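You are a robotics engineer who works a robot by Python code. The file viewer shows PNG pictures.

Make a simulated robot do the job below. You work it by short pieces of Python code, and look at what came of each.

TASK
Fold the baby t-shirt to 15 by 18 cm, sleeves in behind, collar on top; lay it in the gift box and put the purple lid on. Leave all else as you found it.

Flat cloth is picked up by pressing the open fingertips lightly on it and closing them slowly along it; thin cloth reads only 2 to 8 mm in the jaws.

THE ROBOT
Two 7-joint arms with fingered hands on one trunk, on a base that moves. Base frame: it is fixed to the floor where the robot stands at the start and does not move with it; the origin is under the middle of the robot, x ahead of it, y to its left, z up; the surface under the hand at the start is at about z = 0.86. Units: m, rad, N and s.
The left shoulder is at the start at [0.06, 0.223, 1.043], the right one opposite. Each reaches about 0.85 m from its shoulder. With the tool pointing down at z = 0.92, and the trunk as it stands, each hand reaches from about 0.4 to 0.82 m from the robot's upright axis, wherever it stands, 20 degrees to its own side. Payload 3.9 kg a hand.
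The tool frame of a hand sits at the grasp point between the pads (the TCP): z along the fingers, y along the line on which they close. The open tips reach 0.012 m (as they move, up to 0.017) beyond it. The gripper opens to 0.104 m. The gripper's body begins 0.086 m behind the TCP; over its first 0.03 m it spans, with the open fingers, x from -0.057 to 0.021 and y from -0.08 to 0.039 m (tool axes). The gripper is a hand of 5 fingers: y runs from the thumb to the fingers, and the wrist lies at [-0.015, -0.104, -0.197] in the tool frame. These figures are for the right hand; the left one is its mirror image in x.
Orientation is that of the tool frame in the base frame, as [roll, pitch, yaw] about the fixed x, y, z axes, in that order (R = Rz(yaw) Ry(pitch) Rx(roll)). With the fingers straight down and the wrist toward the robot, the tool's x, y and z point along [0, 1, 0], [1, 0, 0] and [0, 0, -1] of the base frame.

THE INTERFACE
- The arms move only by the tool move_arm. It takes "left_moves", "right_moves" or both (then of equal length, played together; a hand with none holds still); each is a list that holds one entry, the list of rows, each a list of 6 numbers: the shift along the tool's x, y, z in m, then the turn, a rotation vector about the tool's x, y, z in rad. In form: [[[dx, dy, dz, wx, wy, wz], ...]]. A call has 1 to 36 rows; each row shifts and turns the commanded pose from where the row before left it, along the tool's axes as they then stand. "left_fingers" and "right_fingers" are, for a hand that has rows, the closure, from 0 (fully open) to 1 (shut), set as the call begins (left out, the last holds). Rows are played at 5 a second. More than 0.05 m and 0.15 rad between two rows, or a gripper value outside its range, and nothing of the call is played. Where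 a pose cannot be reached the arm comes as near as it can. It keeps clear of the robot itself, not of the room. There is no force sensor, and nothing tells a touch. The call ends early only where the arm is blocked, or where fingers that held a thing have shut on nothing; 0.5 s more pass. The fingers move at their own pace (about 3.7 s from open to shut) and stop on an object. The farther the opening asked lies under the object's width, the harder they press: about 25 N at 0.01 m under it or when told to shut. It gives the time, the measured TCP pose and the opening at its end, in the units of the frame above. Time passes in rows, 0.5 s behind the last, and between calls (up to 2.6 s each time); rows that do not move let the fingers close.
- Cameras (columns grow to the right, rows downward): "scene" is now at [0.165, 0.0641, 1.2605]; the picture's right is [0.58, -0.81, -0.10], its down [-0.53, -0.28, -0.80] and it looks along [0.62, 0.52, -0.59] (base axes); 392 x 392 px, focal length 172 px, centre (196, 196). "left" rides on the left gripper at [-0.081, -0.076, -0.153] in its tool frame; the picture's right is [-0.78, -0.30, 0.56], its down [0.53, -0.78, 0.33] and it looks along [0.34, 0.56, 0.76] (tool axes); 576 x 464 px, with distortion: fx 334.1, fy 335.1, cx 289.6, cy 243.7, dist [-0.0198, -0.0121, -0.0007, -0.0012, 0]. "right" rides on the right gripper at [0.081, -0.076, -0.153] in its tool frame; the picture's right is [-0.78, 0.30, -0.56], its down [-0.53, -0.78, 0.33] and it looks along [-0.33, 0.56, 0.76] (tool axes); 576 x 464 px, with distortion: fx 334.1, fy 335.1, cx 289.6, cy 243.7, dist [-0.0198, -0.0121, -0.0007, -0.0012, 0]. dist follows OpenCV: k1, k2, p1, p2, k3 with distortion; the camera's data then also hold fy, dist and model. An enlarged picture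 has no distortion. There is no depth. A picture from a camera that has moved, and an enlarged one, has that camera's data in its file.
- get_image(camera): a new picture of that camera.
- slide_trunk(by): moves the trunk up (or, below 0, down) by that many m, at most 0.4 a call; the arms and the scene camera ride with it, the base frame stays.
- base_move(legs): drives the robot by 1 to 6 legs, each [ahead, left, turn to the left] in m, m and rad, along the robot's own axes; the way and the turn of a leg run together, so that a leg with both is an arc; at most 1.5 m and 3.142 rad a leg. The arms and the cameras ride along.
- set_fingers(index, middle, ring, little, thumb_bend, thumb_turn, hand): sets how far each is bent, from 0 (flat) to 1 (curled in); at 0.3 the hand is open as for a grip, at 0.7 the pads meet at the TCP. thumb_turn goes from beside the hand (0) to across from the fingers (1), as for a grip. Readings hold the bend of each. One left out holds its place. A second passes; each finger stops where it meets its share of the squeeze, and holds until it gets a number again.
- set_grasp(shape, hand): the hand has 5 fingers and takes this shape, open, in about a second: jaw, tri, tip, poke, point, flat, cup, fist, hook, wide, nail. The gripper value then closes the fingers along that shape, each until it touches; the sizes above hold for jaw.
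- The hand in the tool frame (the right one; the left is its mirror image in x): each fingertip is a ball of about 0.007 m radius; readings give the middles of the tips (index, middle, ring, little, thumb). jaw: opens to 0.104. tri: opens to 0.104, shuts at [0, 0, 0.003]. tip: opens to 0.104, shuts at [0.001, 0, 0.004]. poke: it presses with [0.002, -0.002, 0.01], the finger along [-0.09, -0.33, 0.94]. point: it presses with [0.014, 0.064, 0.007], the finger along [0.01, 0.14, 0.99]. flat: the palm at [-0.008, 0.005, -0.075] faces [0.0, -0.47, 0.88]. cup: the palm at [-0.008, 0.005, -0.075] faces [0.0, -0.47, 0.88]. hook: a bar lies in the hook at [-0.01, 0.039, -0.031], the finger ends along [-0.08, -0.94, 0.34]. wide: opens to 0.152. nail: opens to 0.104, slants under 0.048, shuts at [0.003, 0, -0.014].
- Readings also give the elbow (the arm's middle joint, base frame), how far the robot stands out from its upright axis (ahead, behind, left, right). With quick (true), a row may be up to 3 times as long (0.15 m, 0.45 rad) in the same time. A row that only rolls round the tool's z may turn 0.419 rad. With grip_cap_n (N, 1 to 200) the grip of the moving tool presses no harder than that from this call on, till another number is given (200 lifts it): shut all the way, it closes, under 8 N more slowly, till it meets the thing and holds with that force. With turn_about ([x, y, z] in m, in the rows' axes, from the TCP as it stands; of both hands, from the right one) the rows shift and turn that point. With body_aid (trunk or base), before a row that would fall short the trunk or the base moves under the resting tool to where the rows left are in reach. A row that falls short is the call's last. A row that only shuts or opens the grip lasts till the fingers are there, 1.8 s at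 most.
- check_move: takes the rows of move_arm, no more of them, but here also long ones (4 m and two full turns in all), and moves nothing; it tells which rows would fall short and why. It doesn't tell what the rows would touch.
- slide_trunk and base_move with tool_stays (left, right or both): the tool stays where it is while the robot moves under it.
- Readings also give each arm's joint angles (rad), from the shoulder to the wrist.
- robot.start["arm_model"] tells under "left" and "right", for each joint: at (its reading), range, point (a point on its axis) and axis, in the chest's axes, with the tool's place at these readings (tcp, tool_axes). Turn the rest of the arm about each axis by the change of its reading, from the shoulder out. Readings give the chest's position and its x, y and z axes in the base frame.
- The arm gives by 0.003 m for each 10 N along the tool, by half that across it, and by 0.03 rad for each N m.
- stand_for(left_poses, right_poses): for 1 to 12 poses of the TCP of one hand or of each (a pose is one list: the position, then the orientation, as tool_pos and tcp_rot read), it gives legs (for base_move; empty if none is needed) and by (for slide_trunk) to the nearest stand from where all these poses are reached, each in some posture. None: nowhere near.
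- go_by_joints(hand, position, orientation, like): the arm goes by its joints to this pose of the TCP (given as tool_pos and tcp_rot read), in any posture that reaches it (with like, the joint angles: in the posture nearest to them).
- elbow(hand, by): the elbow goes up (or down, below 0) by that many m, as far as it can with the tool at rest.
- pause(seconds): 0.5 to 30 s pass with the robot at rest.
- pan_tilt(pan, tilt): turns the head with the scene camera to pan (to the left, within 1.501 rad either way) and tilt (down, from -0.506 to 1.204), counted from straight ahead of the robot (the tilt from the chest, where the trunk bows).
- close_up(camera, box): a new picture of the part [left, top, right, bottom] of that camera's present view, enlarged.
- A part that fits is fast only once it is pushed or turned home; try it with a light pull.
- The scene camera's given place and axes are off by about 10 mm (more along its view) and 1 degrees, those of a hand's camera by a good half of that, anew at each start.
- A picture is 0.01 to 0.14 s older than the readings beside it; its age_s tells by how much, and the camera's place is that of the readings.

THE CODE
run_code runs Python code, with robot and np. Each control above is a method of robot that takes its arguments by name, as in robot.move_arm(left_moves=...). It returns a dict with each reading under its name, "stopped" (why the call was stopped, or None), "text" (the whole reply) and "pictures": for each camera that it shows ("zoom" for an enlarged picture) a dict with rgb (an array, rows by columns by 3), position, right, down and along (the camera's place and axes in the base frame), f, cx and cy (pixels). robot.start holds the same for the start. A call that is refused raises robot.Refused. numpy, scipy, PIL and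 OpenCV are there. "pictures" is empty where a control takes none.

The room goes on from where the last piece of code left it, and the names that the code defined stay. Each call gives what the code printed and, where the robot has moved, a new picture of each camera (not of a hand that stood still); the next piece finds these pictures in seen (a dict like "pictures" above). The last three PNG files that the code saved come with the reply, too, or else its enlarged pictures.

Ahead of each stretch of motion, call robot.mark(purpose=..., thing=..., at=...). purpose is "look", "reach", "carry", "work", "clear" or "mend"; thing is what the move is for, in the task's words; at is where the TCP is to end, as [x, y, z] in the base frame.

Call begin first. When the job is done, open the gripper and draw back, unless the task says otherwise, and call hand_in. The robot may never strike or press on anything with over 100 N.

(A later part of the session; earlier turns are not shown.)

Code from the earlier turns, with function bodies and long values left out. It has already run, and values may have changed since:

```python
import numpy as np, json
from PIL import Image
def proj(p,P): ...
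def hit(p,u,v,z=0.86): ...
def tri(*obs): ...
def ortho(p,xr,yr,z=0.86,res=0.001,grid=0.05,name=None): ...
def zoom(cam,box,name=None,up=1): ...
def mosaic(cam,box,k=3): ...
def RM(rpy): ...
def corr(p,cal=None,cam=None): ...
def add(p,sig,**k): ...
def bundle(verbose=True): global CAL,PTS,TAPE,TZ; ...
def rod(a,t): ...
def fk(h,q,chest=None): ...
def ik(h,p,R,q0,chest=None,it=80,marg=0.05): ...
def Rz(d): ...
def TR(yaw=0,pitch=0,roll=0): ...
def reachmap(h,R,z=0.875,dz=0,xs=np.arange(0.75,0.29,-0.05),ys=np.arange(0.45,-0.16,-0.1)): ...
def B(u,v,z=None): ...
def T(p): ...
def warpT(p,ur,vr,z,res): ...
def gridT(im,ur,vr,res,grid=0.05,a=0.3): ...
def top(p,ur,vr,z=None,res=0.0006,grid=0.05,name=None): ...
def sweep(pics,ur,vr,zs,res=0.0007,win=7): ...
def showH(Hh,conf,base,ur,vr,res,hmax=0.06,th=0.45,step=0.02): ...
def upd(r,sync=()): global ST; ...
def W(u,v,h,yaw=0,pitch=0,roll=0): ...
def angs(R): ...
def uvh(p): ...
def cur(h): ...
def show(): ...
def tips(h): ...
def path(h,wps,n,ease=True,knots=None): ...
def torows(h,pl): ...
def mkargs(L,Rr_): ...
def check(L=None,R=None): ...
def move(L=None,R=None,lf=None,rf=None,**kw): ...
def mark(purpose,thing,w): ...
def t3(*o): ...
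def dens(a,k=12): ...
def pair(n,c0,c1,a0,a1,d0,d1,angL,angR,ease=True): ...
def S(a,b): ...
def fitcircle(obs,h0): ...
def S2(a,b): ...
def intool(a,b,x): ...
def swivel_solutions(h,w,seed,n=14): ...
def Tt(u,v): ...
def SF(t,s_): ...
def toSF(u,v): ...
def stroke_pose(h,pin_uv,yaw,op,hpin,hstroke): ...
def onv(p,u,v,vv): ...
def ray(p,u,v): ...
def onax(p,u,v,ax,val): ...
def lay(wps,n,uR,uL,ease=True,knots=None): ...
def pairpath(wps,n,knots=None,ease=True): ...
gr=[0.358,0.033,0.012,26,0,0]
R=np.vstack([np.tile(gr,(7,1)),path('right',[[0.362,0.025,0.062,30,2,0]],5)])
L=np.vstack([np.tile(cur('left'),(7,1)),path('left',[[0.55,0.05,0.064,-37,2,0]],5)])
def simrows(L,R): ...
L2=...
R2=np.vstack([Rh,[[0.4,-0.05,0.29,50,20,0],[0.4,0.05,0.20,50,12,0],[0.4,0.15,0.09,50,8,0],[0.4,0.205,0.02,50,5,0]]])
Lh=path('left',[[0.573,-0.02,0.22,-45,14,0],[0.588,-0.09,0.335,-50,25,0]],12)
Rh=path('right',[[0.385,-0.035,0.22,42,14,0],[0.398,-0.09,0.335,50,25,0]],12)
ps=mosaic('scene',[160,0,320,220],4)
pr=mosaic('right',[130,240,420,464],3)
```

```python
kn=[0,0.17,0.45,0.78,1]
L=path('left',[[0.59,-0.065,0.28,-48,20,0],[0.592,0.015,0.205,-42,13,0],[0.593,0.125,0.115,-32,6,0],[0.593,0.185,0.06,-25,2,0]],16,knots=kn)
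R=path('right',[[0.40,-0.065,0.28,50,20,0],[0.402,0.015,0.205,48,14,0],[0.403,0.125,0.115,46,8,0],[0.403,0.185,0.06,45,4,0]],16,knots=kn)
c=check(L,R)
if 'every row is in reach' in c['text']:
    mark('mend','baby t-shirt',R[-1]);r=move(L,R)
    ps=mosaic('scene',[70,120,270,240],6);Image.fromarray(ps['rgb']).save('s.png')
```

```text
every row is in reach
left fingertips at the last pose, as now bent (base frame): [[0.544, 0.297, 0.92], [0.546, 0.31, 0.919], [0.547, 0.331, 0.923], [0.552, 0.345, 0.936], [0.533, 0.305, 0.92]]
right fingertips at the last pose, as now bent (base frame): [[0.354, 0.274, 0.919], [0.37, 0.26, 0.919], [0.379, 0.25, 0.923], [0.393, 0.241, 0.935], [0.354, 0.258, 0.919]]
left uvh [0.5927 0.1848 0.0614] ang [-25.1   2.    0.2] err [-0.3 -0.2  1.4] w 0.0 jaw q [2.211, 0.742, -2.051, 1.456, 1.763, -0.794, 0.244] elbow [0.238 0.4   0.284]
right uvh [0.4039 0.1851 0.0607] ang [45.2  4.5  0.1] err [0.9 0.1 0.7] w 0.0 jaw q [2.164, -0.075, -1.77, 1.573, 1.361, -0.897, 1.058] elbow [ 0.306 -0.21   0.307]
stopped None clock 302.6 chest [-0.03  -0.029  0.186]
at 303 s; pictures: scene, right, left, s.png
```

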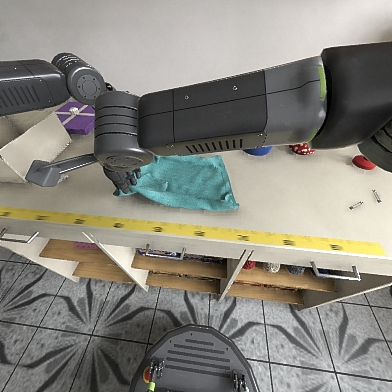

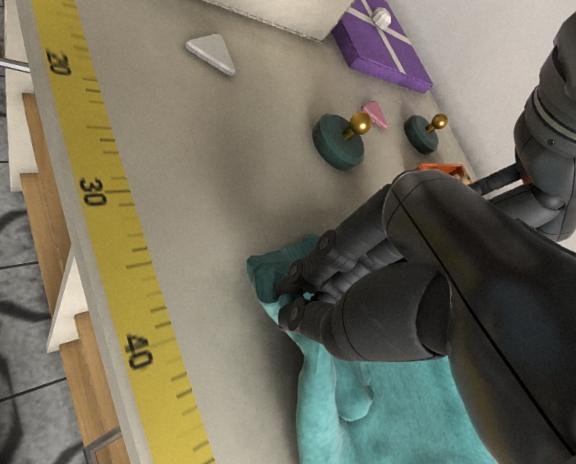

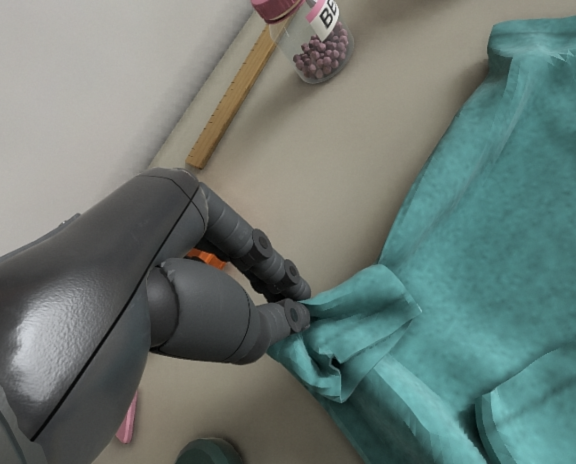

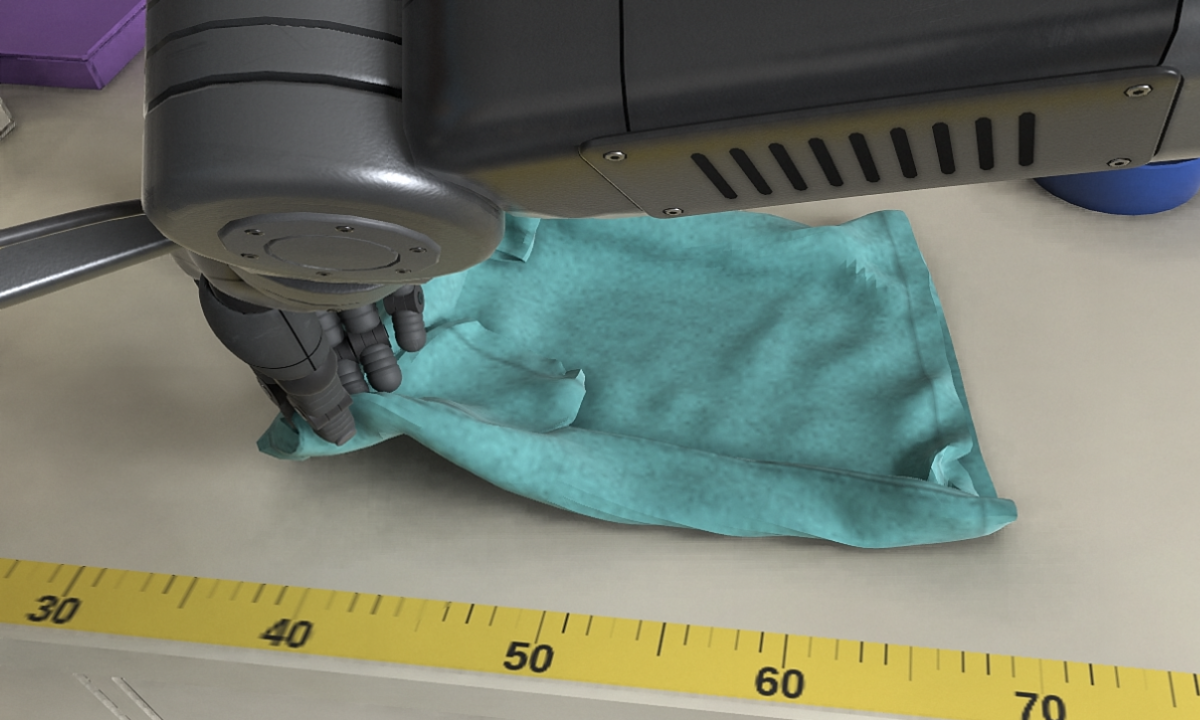

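```python
L=path('left',[[0.595,0.202,0.04,-18,1,0],[0.596,0.208,0.02,-12,0,0]],6);R=path('right',[[0.403,0.202,0.038,42,2,0],[0.403,0.208,0.016,38,0,0]],6)
mark('mend','baby t-shirt',R[-1]);r=move(L,R)
r_=cur('right')
R=np.vstack([np.tile(r_,(3,1)),path('right',[r_+[0,0,0.04,0,0,0],[0.44,0.12,0.105,28,2,0],[0.52,-0.02,0.11,12,3,0],[0.56,-0.07,0.095,5,2,0]],14,knots=[0,0.2,0.45,0.8,1])])
c=check(None,R)
if 'every row is in reach' in c['text']:
    mark('reach','baby t-shirt',R[-1]);r=move(None,R,rf=0.7)
    ps=mosaic('scene',[80,120,270,240],6);Image.fromarray(ps['rgb']).save('s.png')
    pr=mosaic('right',[0,150,400,464],3);Image.fromarray(pr['rgb']).save('r.png')
    Image.fromarray(top(ps,(0.35,0.65),(-0.13,0.30),z=TZ+0.006,res=0.0004,grid=0.05)).save('t.png')
```

```text
left uvh [0.5959 0.2082 0.0213] ang [-11.8   0.1   0. ] err [-0.1  0.2  1.3] w 0.0 jaw q [2.194, 0.728, -2.152, 1.482, 1.576, -0.768, 0.592] elbow [0.242 0.398 0.282]
right uvh [0.4037 0.208  0.0171] ang [38.   0.1  0.1] err [0.7 0.  1.1] w 0.0 jaw q [1.957, -0.19, -1.677, 1.435, 1.218, -1.107, 1.108] elbow [ 0.317 -0.172  0.246]
stopped None clock 304.5 chest [-0.031 -0.029  0.188]
every row is in reach
right fingertips at the last pose, as now bent (base frame): [[0.567, 0.056, 0.953], [0.57, 0.035, 0.954], [0.571, 0.022, 0.957], [0.576, 0.006, 0.969], [0.557, 0.045, 0.953]]
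left uvh [0.5961 0.208  0.0214] ang [-11.8   0.1   0. ] err [0.1 0.  1.4] w 0.0 jaw q [2.196, 0.731, -2.152, 1.484, 1.578, -0.768, 0.588] elbow [0.241 0.399 0.282]
right uvh [ 0.561  -0.0703  0.0955] ang [5.1 2.1 0.1] err [ 1.  -0.3  0.5] w 0.0312 jaw q [2.012, 0.4, -1.602, 1.536, 1.208, -1.316, 1.11] elbow [ 0.306 -0.362  0.262]
stopped None clock 309.7 chest [-0.03  -0.03   0.188]
at 310 s; pictures: scene, right, left, s.png, r.png, t.png
```

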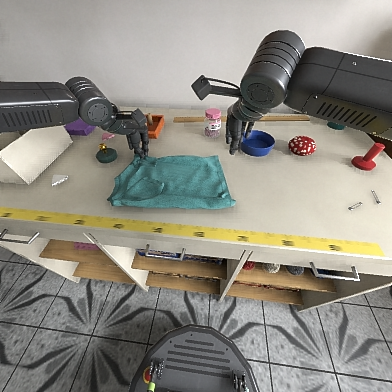

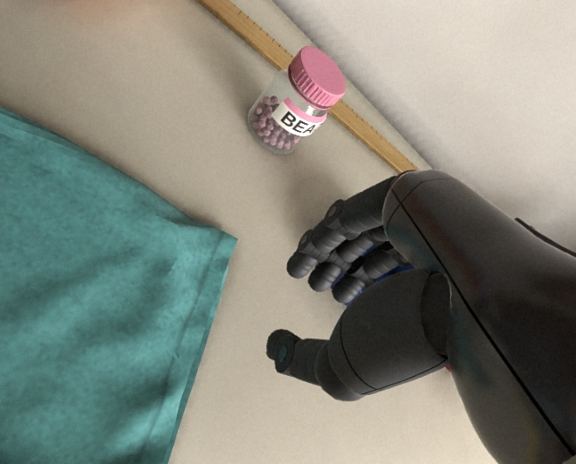

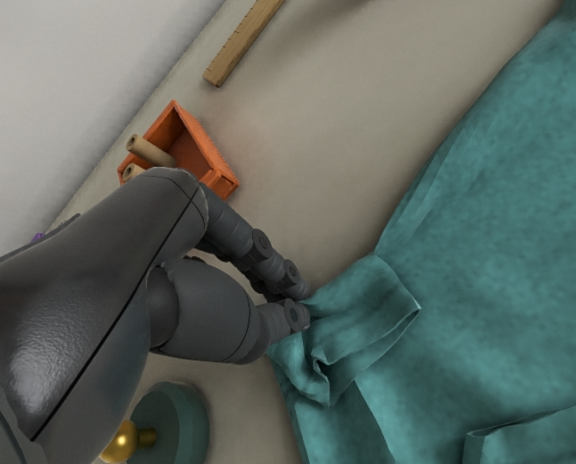

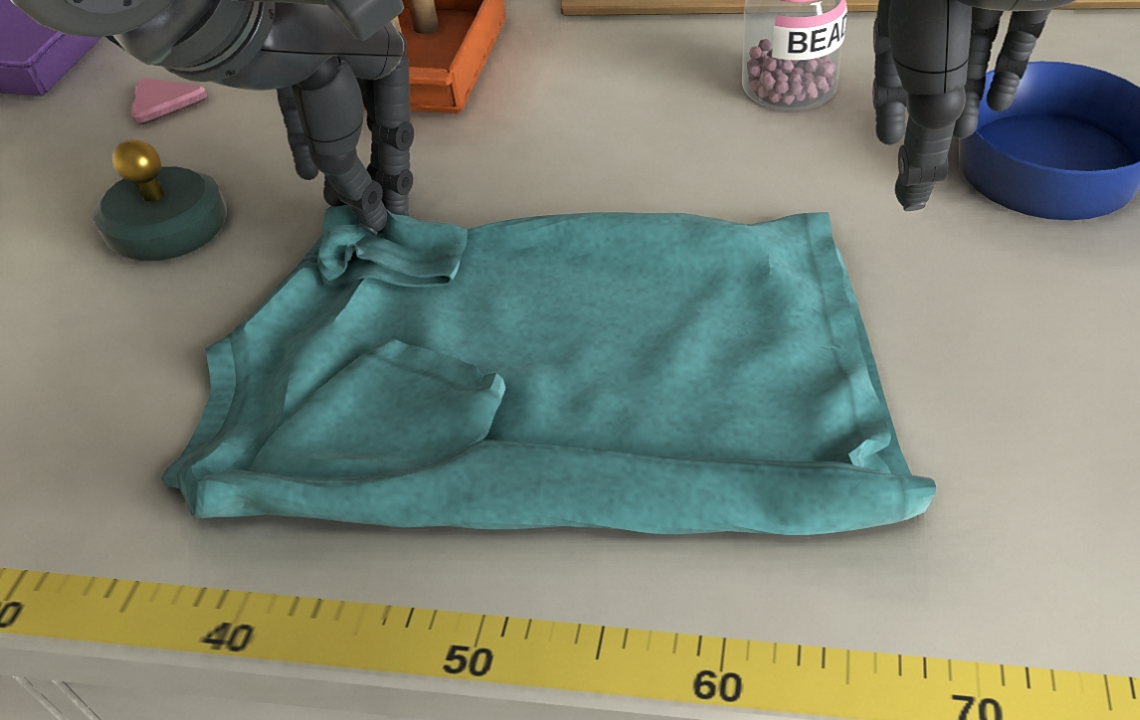

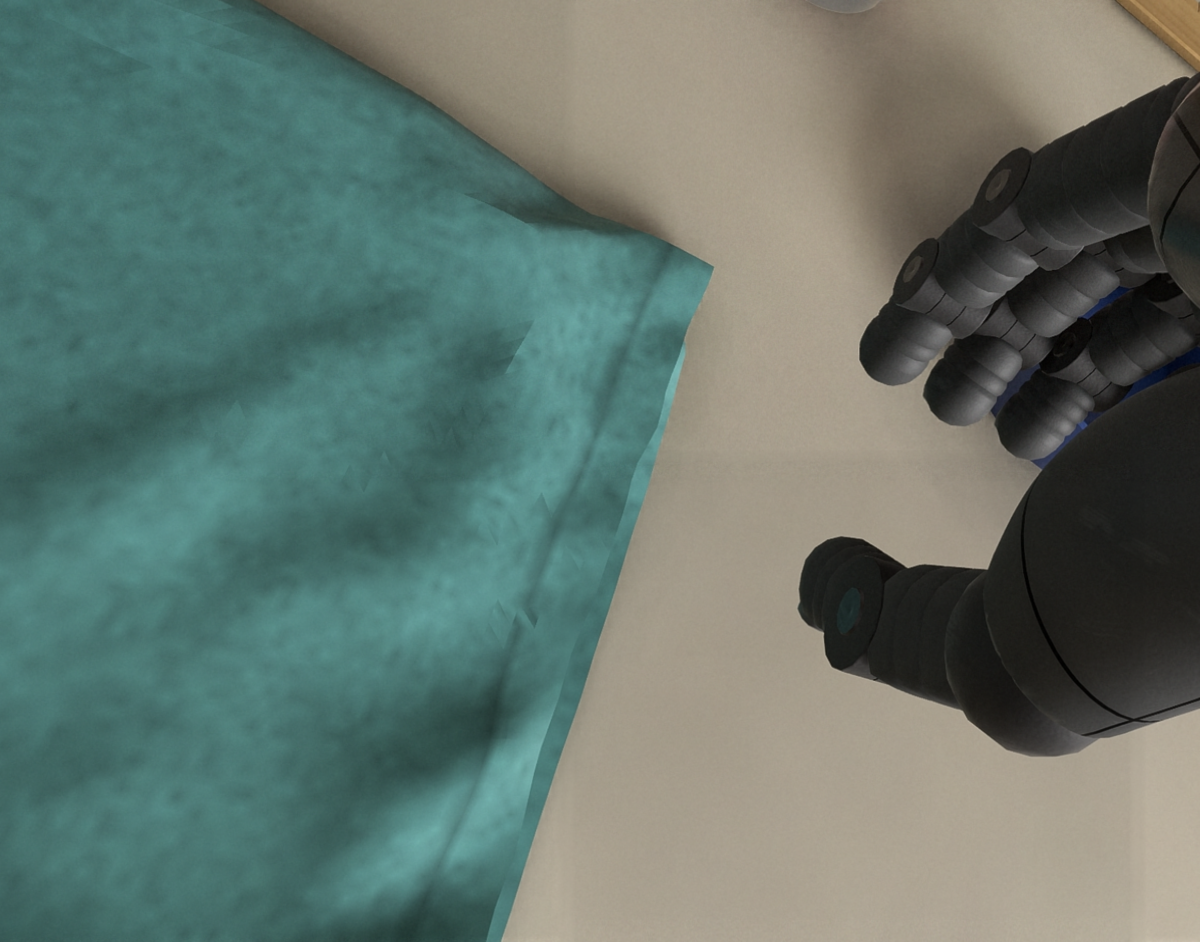

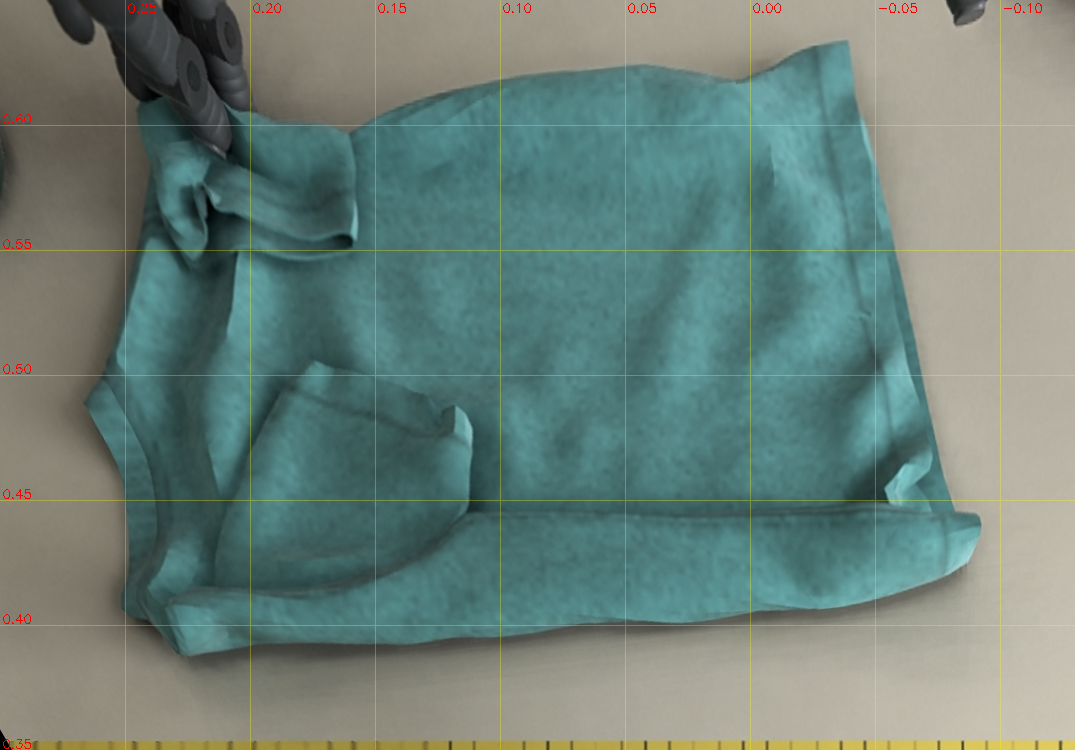

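```python
print('corner',t3((ps,828,212),(pr,713,267)))
ur,vr=(0.53,0.66),(-0.08,0.08);res=0.0002
Hh,cf=sweep([ps,pr],ur,vr,TZ+np.arange(-0.002,0.03,0.001),res,12)
base=warpT(corr(ps),ur,vr,TZ+0.006,res)
Image.fromarray(np.hstack([showH(Hh,cf,base,ur,vr,res,hmax=0.025,step=0.006,th=0.45),top(pr,ur,vr,z=TZ+0.006,res=res,grid=0.01)])).save('h.png')
```

```text
corner (array([ 0.6294, -0.0388,  0.0097]), [0.0003, 0.0003])
at 310 s; pictures: h.png
```

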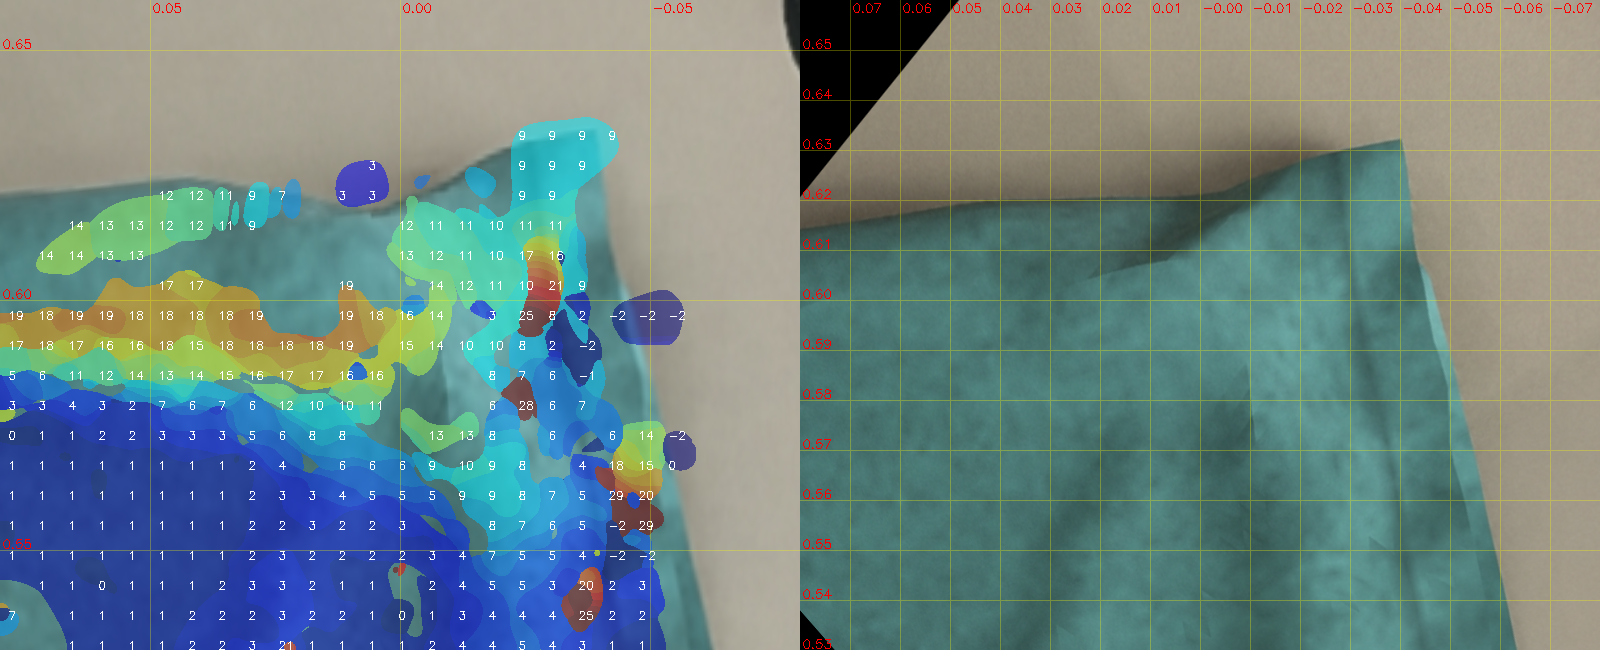

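```python
gr=[0.6175,-0.018,0.012,8,0,0]
R=path('right',[[0.61,-0.025,0.05,8,0,0],gr],8,knots=[0,0.6,1])
c=check(None,R)
if 'every row is in reach' in c['text']:
    mark('reach','baby t-shirt',gr);r=move(None,R)
    zr=zoom('right',[180,220,400,397],'zr.png',1.4)
    l=cur('left')
    R=np.vstack([np.tile(gr,(6,1)),path('right',[[0.605,-0.019,0.042,7,0,0],[0.575,-0.022,0.064,6,0,0],[0.54,-0.025,0.068,5,2,0]],8)])
    L=np.vstack([np.tile(l,(6,1)),path('left',[[0.586,0.207,0.046,-8,0,0],[0.558,0.205,0.066,-3,0,0],[0.525,0.202,0.07,2,2,0]],8)])
    mark('work','baby t-shirt',[0.472,-0.03,0.022]);r=move(L,R,rf=1)
    ps=mosaic('scene',[80,120,270,240],6);Image.fromarray(ps['rgb']).save('s.png')
```

```text
every row is in reach
right fingertips at the last pose, as now bent (base frame): [[0.627, 0.124, 0.871], [0.634, 0.108, 0.871], [0.64, 0.093, 0.875], [0.647, 0.08, 0.887], [0.587, 0.103, 0.872]]
left uvh [0.596  0.2081 0.0216] ang [-11.8   0.1   0. ] err [-0.   0.1  1.6] w 0.0 jaw q [2.197, 0.731, -2.152, 1.485, 1.578, -0.77, 0.59] elbow [0.241 0.399 0.282]
right uvh [ 0.6182 -0.0179  0.0127] ang [ 7.9  0.2 -0.1] err [0.7 0.1 0.7] w 0.0312 jaw q [1.857, 0.173, -1.656, 1.169, 1.169, -1.147, 0.976] elbow [ 0.331 -0.291  0.215]
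stopped None clock 311.7 chest [-0.03  -0.029  0.187]
left uvh [0.5242 0.2014 0.0708] ang [2.  1.9 0. ] err [-0.8 -0.6  0.8] w 0.0 jaw q [2.377, 0.84, -2.136, 1.843, 1.337, -1.025, 1.112] elbow [0.199 0.425 0.31 ]
right uvh [ 0.5407 -0.0244  0.0679] ang [5.2 1.7 0.2] err [ 0.7  0.6 -0.1] w 0.0 jaw q [1.979, 0.304, -1.625, 1.56, 1.159, -1.33, 1.237] elbow [ 0.316 -0.333  0.254]
stopped None clock 316.7 chest [-0.031 -0.03   0.188]
at 317 s; pictures: scene, right, left, zr.png, s.png
```

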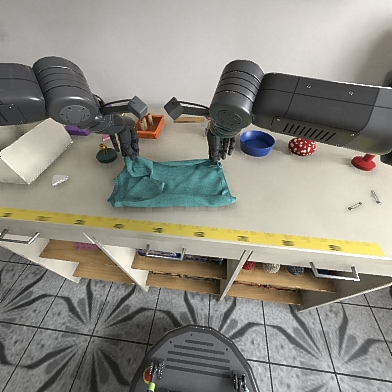

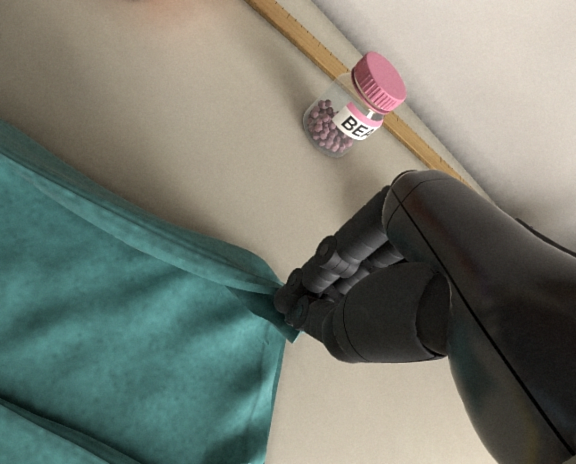

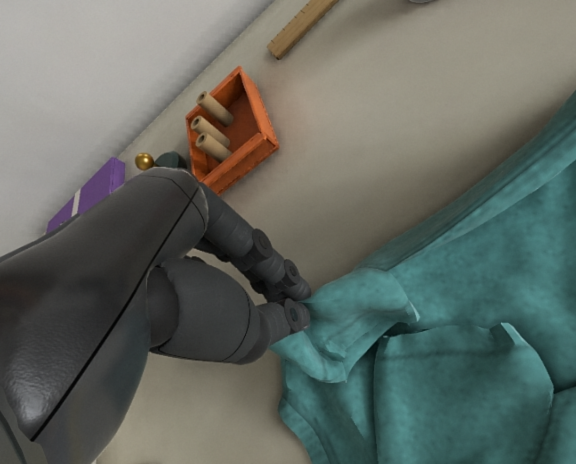

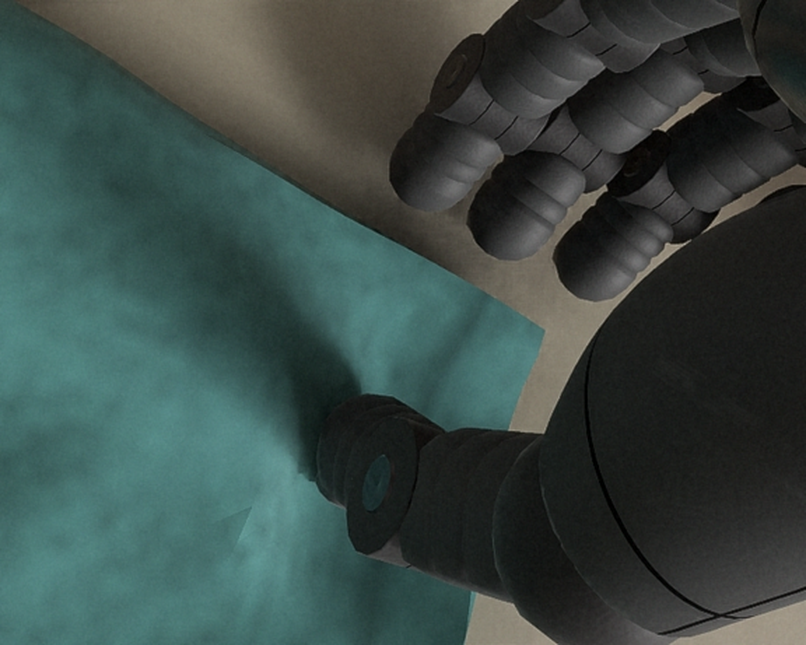

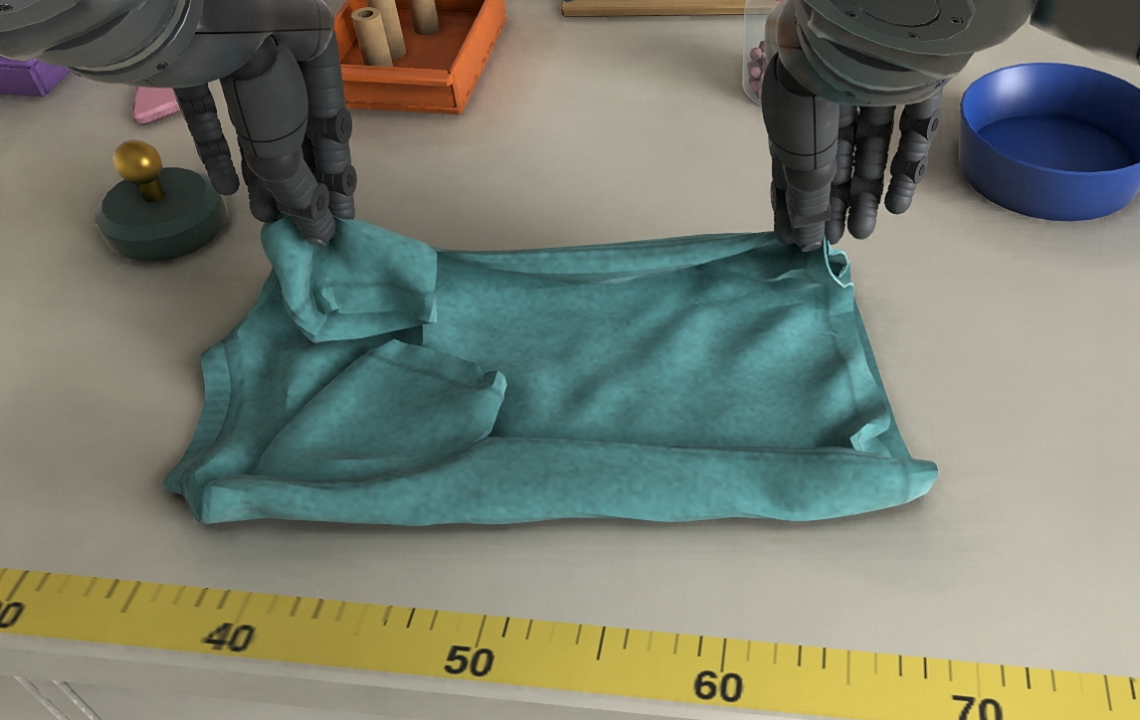

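```python
L=path('left',[[0.488,0.201,0.063,4,5,0],[0.465,0.2,0.047,5,9,0],[0.461,0.2,0.03,5,12,0]],8,knots=[0,0.42,0.76,1])
R=path('right',[[0.508,-0.033,0.058,5,6,0],[0.488,-0.038,0.04,5,10,0],[0.481,-0.04,0.022,5,14,0]],8,knots=[0,0.42,0.76,1])
c=check(L,R)
if 'every row is in reach' in c['text']:
    r=move(L,R)
    ps=mosaic('scene',[80,120,270,240],6);Image.fromarray(ps['rgb']).save('s.png')
    pl=mosaic('left',[200,0,576,464],3);pr=mosaic('right',[0,100,330,464],3)
    Image.fromarray(np.hstack([top(p,(0.36,0.60),(-0.11,0.29),z=TZ+0.008,res=0.0006,grid=0.05) for p in (ps,pl,pr)])).save('t.png')
```

```text
every row is in reach
left fingertips at the last pose, as now bent (base frame): [[0.415, 0.286, 0.891], [0.411, 0.298, 0.889], [0.401, 0.317, 0.893], [0.396, 0.331, 0.906], [0.402, 0.288, 0.889]]
right fingertips at the last pose, as now bent (base frame): [[0.478, 0.066, 0.881], [0.488, 0.049, 0.879], [0.488, 0.034, 0.884], [0.492, 0.019, 0.896], [0.478, 0.057, 0.882]]
left uvh [0.4605 0.1995 0.0315] ang [ 5.2 12.  -0.2] err [-0.5 -0.5  1.5] w 0.0 jaw q [2.32, 1.002, -2.152, 2.248, 0.86, -1.147, 1.539] elbow [0.172 0.459 0.275]
right uvh [ 0.4825 -0.0399  0.022 ] ang [ 5.1 13.9  0.1] err [1.5 0.1 0. ] w 0.0 jaw q [1.927, 0.417, -1.735, 1.995, 0.782, -1.396, 1.627] elbow [ 0.31  -0.368  0.233]
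stopped None clock 319.4 chest [-0.031 -0.03   0.187]
at 320 s; pictures: scene, right, left, s.png
```

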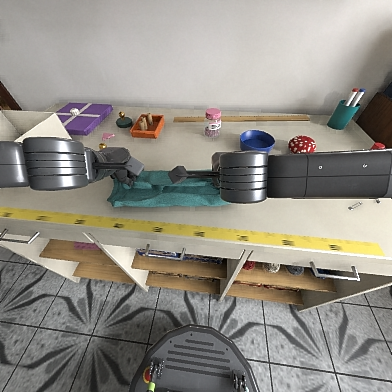

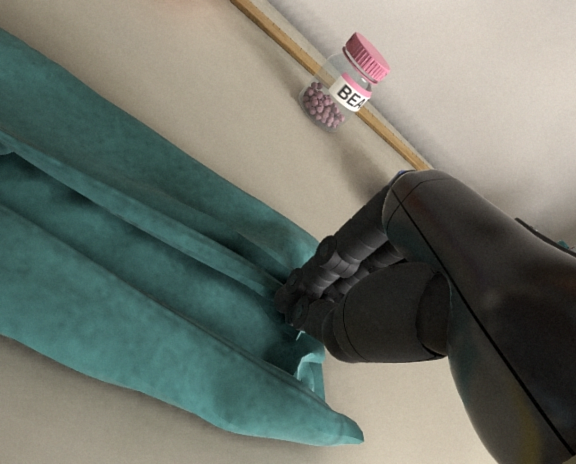

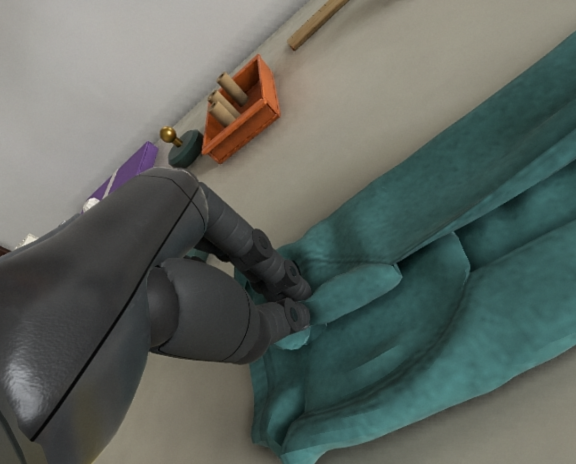

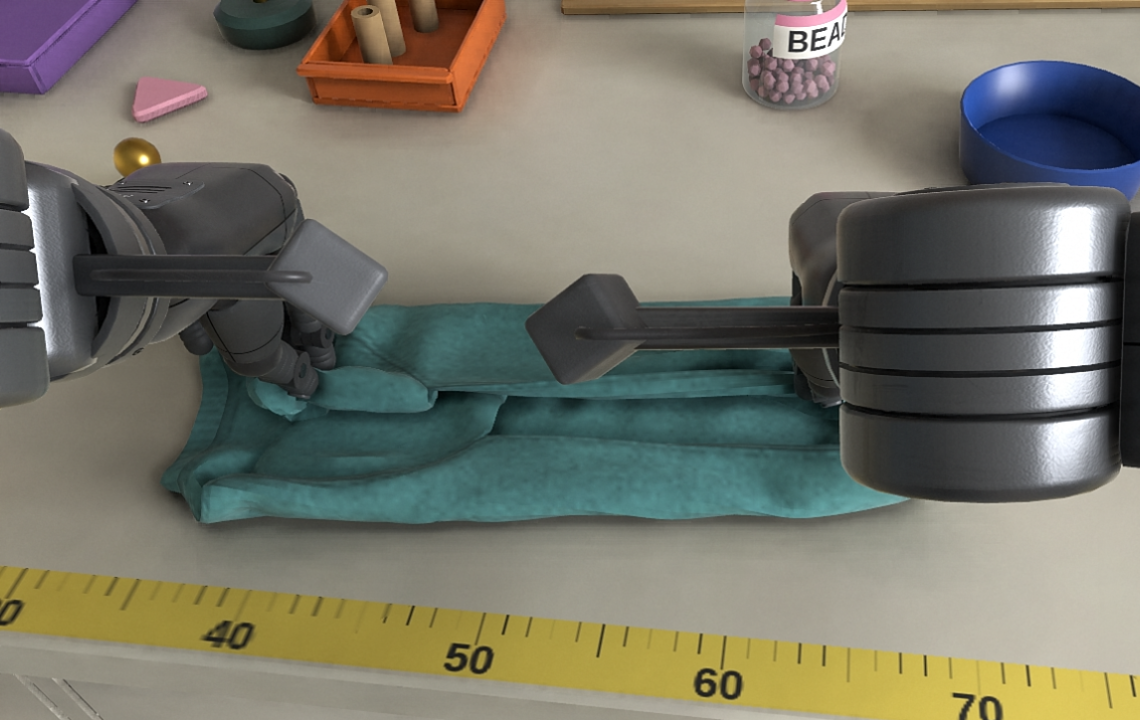

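```python
pl=mosaic('left',[200,0,576,464],3);pr=mosaic('right',[0,0,380,464],3)
ims=[top(p,(0.36,0.60),(-0.11,0.29),z=TZ+0.008,res=0.0005,grid=0.05) for p in (ps,pl,pr)]
Image.fromarray(np.vstack(ims)).save('t3.png')
```

```text
at 320 s; pictures: t3.png
```

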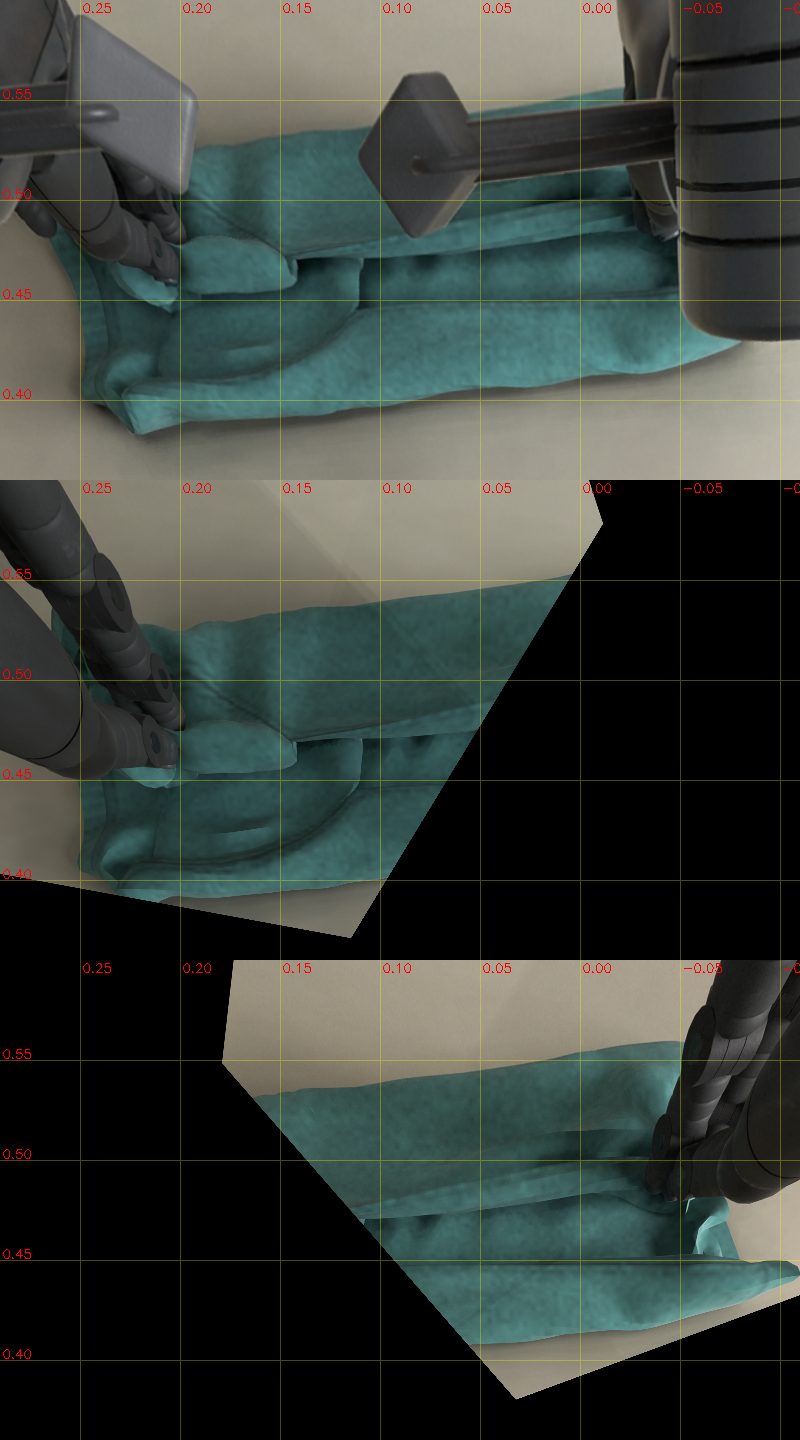

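```python
l,r_=cur('left'),cur('right')
L=np.vstack([path('left',[l+[-0.006,0,0.003,0,0,0]],3,ease=False),]);R=path('right',[r_+[-0.006,0,0.003,0,0,0]],3,ease=False)
L2=path('left',[l+[-0.006,0,0.045,-4,-3,0],[0.49,0.16,0.115,-30,5,0],[0.53,0.06,0.115,-65,3,0],[0.54,-0.02,0.095,-83,0,0]],20,knots=[0,0.18,0.45,0.76,1])
R2=path('right',[r_+[-0.006,-0.002,0.045,4,-3,0],[0.45,-0.07,0.105,42,7,0],[0.43,-0.08,0.10,78,4,0],[0.428,-0.075,0.09,92,2,0]],20,knots=[0,0.18,0.45,0.76,1])
L=np.vstack([L,L2+[-0.0,0,0,0,0,0]]);R=np.vstack([R,R2])
L[3,:3]=L[2,:3]+[0,0,0.004];R[3,:3]=R[2,:3]+[0,0,0.004];L[4,0]=L[2,0];R[4,0]=R[2,0]
print(L[:7,:3].round(3))
c=check(L,R)
if 'every row is in reach' in c['text']:
    mark('reach','baby t-shirt',R[-1]);r=move(L,R,lf=0.66,rf=0.66)
    ps=mosaic('scene',[80,120,270,240],6);Image.fromarray(ps['rgb']).save('s.png')
    pl=mosaic('left',[200,100,576,464],3);pr=mosaic('right',[100,60,480,464],3)
    ims=[top(p,(0.36,0.60),(-0.13,0.29),z=TZ+0.008,res=0.0005,grid=0.05) for p in (ps,pl,pr)]
    Image.fromarray(np.vstack(ims)).save('t3.png')
```

```text
[[0.459 0.2   0.031]
 [0.457 0.2   0.032]
 [0.455 0.2   0.033]
 [0.455 0.2   0.037]
 [0.455 0.2   0.046]
 [0.456 0.2   0.057]
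 [0.455 0.2   0.067]]
!! big row left_moves 0.0242870967752965 0.15200640239741897
!! big row right_moves 0.014430522454559959 0.1625881918348161
every row is in reach
left fingertips at the last pose, as now bent (base frame): [[0.528, 0.086, 0.955], [0.54, 0.091, 0.954], [0.559, 0.101, 0.958], [0.573, 0.104, 0.971], [0.53, 0.099, 0.956]]
right fingertips at the last pose, as now bent (base frame): [[0.43, 0.013, 0.949], [0.448, 0.023, 0.947], [0.462, 0.022, 0.952], [0.477, 0.027, 0.965], [0.439, 0.014, 0.95]]
!! big row left_moves 0.0242870967752965 0.15200640239741897
!! big row right_moves 0.014430522454559959 0.1625881918348161
Traceback (most recent call last):
  File "code136", line 11, in <module>
    mark('reach','baby t-shirt',R[-1]);r=move(L,R,lf=0.66,rf=0.66)
                                         ~~~~^^^^^^^^^^^^^^^^^^^^^
  File "code11", line 54, in move
    r=robot.move_arm(**a,**kw);upd(r)
Refused: row 11 steps farther than a row can; nothing moved
at 320 s; pictures: scene
```

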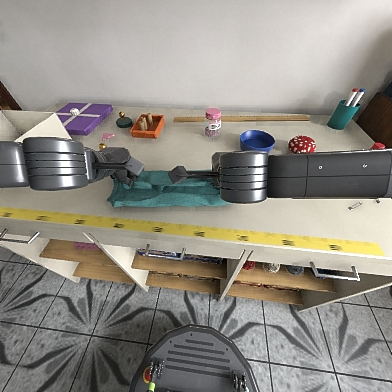

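```python
l,r_=cur('left'),cur('right')
kn=[0,0.14,0.26,0.50,0.78,1]
L=path('left',[l+[-0.006,0,0.003,0,0,0],l+[-0.006,0,0.045,-4,-3,0],[0.49,0.16,0.115,-30,5,0],[0.53,0.06,0.115,-63,3,0],[0.54,-0.02,0.095,-83,0,0]],24,knots=kn,ease=False)
R=path('right',[r_+[-0.006,0,0.003,0,0,0],r_+[-0.006,-0.002,0.045,4,-3,0],[0.45,-0.07,0.105,40,7,0],[0.43,-0.08,0.10,76,4,0],[0.428,-0.075,0.09,92,2,0]],24,knots=kn,ease=False)
c=check(L,R)
if 'every row is in reach' in c['text']:
    mark('reach','baby t-shirt',R[-1]);r=move(L,R,lf=0.66,rf=0.66)
    ps=mosaic('scene',[80,120,270,240],6);Image.fromarray(ps['rgb']).save('s.png')
    pl=mosaic('left',[200,100,576,464],3);pr=mosaic('right',[100,60,480,464],3)
    ims=[top(p,(0.36,0.60),(-0.13,0.29),z=TZ+0.008,res=0.0005,grid=0.05) for p in (ps,pl,pr)]
    Image.fromarray(np.vstack(ims)).save('t3.png')
```

```text
every row is in reach
left fingertips at the last pose, as now bent (base frame): [[0.528, 0.086, 0.955], [0.54, 0.091, 0.954], [0.559, 0.101, 0.958], [0.574, 0.104, 0.971], [0.53, 0.099, 0.956]]
right fingertips at the last pose, as now bent (base frame): [[0.43, 0.013, 0.949], [0.448, 0.023, 0.946], [0.463, 0.022, 0.952], [0.477, 0.027, 0.964], [0.439, 0.014, 0.95]]
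left uvh [ 0.54   -0.0199  0.0964] ang [-83.   -0.    0.1] err [-0.   0.1  1.4] w 0.0355 jaw q [2.012, 0.34, -1.672, 1.121, 2.217, -1.168, -0.738] elbow [0.311 0.283 0.262]
right uvh [ 0.4293 -0.0757  0.09  ] ang [91.8  2.4  0. ] err [ 1.3 -0.7  0. ] w 0.0345 jaw q [1.843, 0.634, -1.379, 1.66, 2.033, -1.222, -0.578] elbow [ 0.281 -0.431  0.211]
stopped None clock 325.6 chest [-0.03  -0.031  0.188]
at 326 s; pictures: scene, right, left, s.png, t3.png
```

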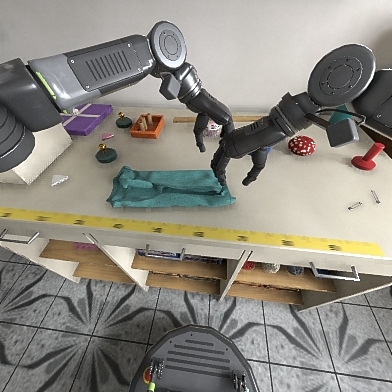

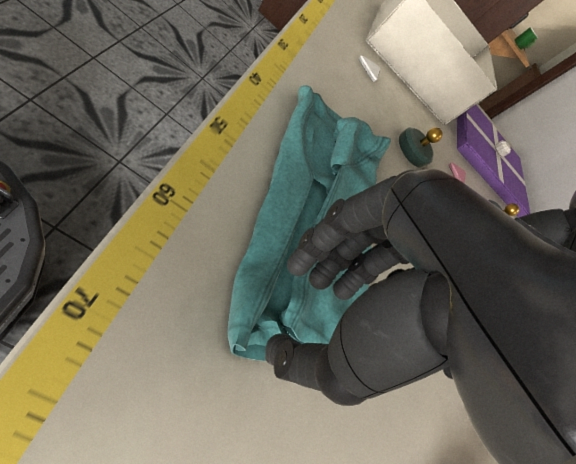

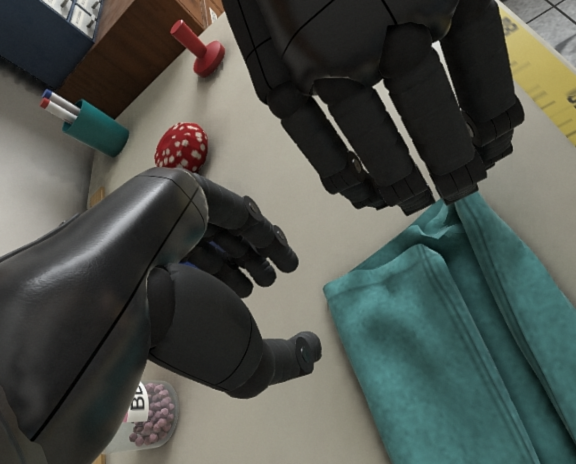

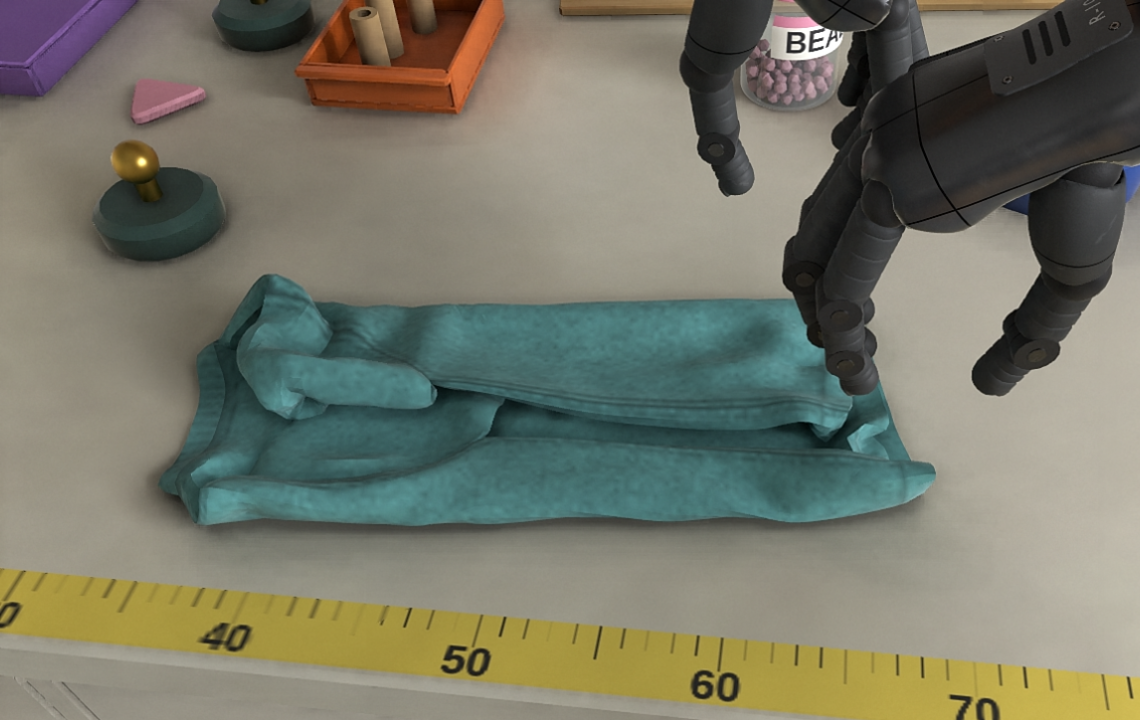

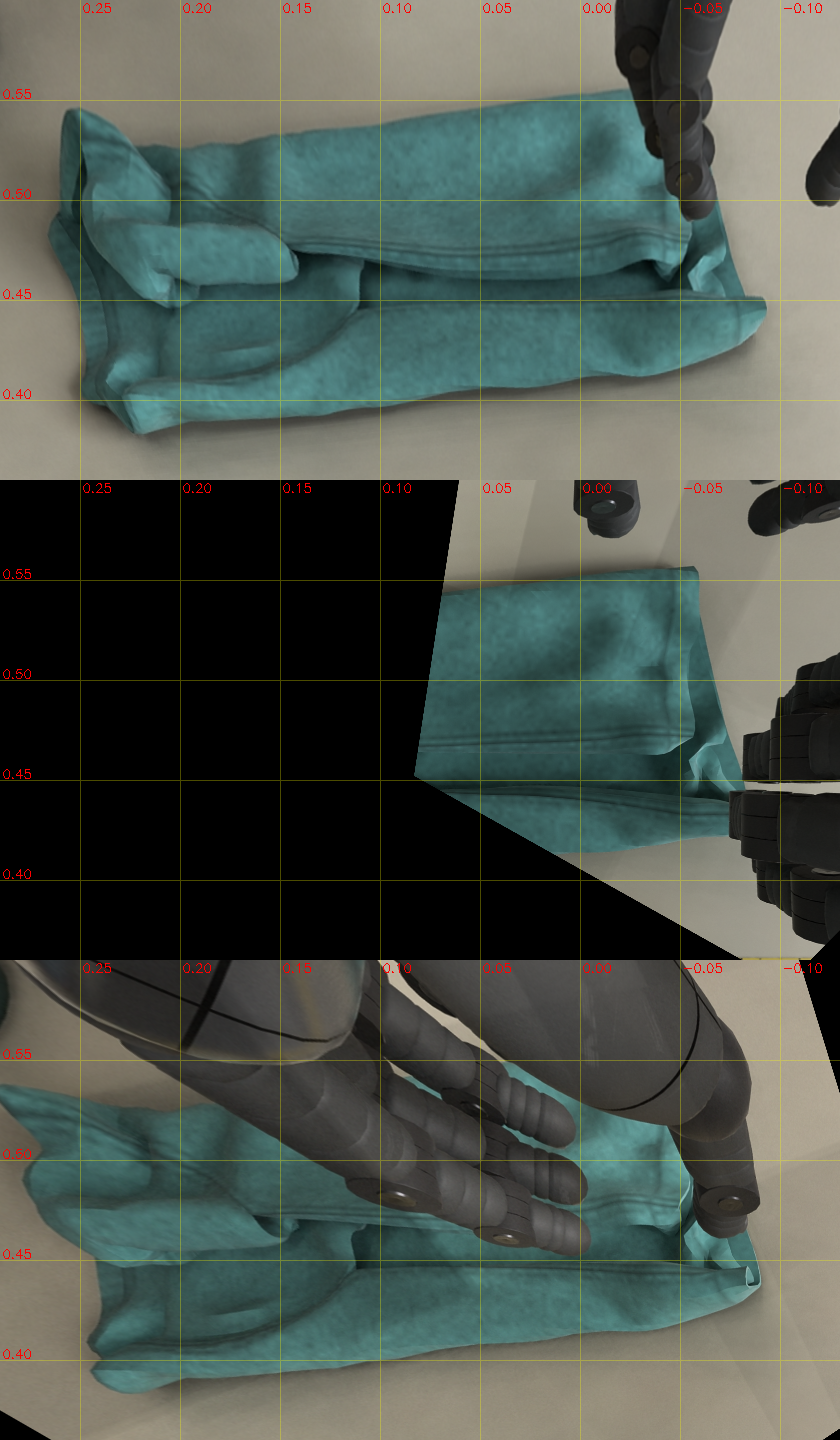

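```python
print('far shoulder',t3((ps,272,275),(pr,(388-100)*3,(139-60)*3)),'near hem tip',t3((ps,934,470),(pr,(234-100)*3,(351-60)*3)))
gl=[0.545,-0.046,0.012,-83,0,0];gr=[0.434,-0.077,0.012,97,0,0]
L=path('left',[[0.544,-0.043,0.05,-83,0,0],gl],7,knots=[0,0.55,1]);R=path('right',[[0.433,-0.077,0.048,96,0,0],gr],7,knots=[0,0.55,1])
c=check(L,R)
if 'every row is in reach' in c['text']:
    r=move(L,R)
    zr=zoom('right',[180,220,400,397]);zl=zoom('left',[220,220,440,397])
    Image.fromarray(np.hstack([zl['rgb'],zr['rgb']])).save('z.png')
    t=np.array([0.12,0.35,0.62,0.85,1.0])[:,None]
    gl2=np.array(gl)+[-0.001,0.006,0,0,0,0];gr2=np.array(gr)+[-0.001,0.006,0,0,0,0]
    L=np.vstack([path('left',[gl2],7,ease=False),gl2+t*np.array([-0.002,0.014,0.042,0,0,0])]);R=np.vstack([path('right',[gr2],7,ease=False),gr2+t*np.array([-0.002,0.014,0.042,0,0,0])])
    mark('work','baby t-shirt',R[-1]);r=move(L,R,lf=1,rf=1)
    ps=mosaic('scene',[80,120,270,240],6);Image.fromarray(ps['rgb']).save('s.png')
    Image.fromarray(top(ps,(0.36,0.60),(-0.13,0.29),z=TZ+0.008,res=0.0004,grid=0.05)).save('t.png')
```

```text
far shoulder (array([0.5075, 0.2269, 0.0399]), [0.0014, 0.0014]) near hem tip (array([ 0.4353, -0.0908,  0.0206]), [0.0017, 0.0017])
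every row is in reach
left fingertips at the last pose, as now bent (base frame): [[0.545, 0.042, 0.871], [0.561, 0.048, 0.872], [0.577, 0.053, 0.875], [0.593, 0.055, 0.889], [0.534, 0.092, 0.873]]
right fingertips at the last pose, as now bent (base frame): [[0.428, 0.035, 0.87], [0.444, 0.042, 0.87], [0.46, 0.047, 0.874], [0.474, 0.054, 0.886], [0.45, -0.01, 0.871]]
left uvh [ 0.5451 -0.0461  0.0129] ang [-83.   -0.    0.1] err [ 0.1 -0.1  0.9] w 0.0355 jaw q [1.881, 0.288, -1.717, 1.121, 2.159, -1.025, -0.761] elbow [0.323 0.267 0.222]
right uvh [ 0.435  -0.077   0.0127] ang [96.9  0.2  0.1] err [ 1.  -0.   0.7] w 0.0345 jaw q [1.723, 0.611, -1.443, 1.635, 1.974, -1.18, -0.728] elbow [ 0.286 -0.425  0.178]
stopped None clock 327.5 chest [-0.03  -0.031  0.188]
left uvh [ 0.5424 -0.0257  0.055 ] ang [-83.   -0.    0.1] err [0.4 0.3 1. ] w 0.0 jaw q [1.936, 0.339, -1.67, 1.141, 2.164, -1.107, -0.745] elbow [0.316 0.283 0.239]
right uvh [ 0.4326 -0.0568  0.0541] ang [96.8  0.2  0.2] err [1.6 0.2 0.1] w 0.0 jaw q [1.785, 0.552, -1.401, 1.607, 1.995, -1.232, -0.658] elbow [ 0.295 -0.409  0.196]
stopped None clock 332.1 chest [-0.03  -0.031  0.188]
at 332 s; pictures: scene, right, left, z.png, s.png, t.png
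```

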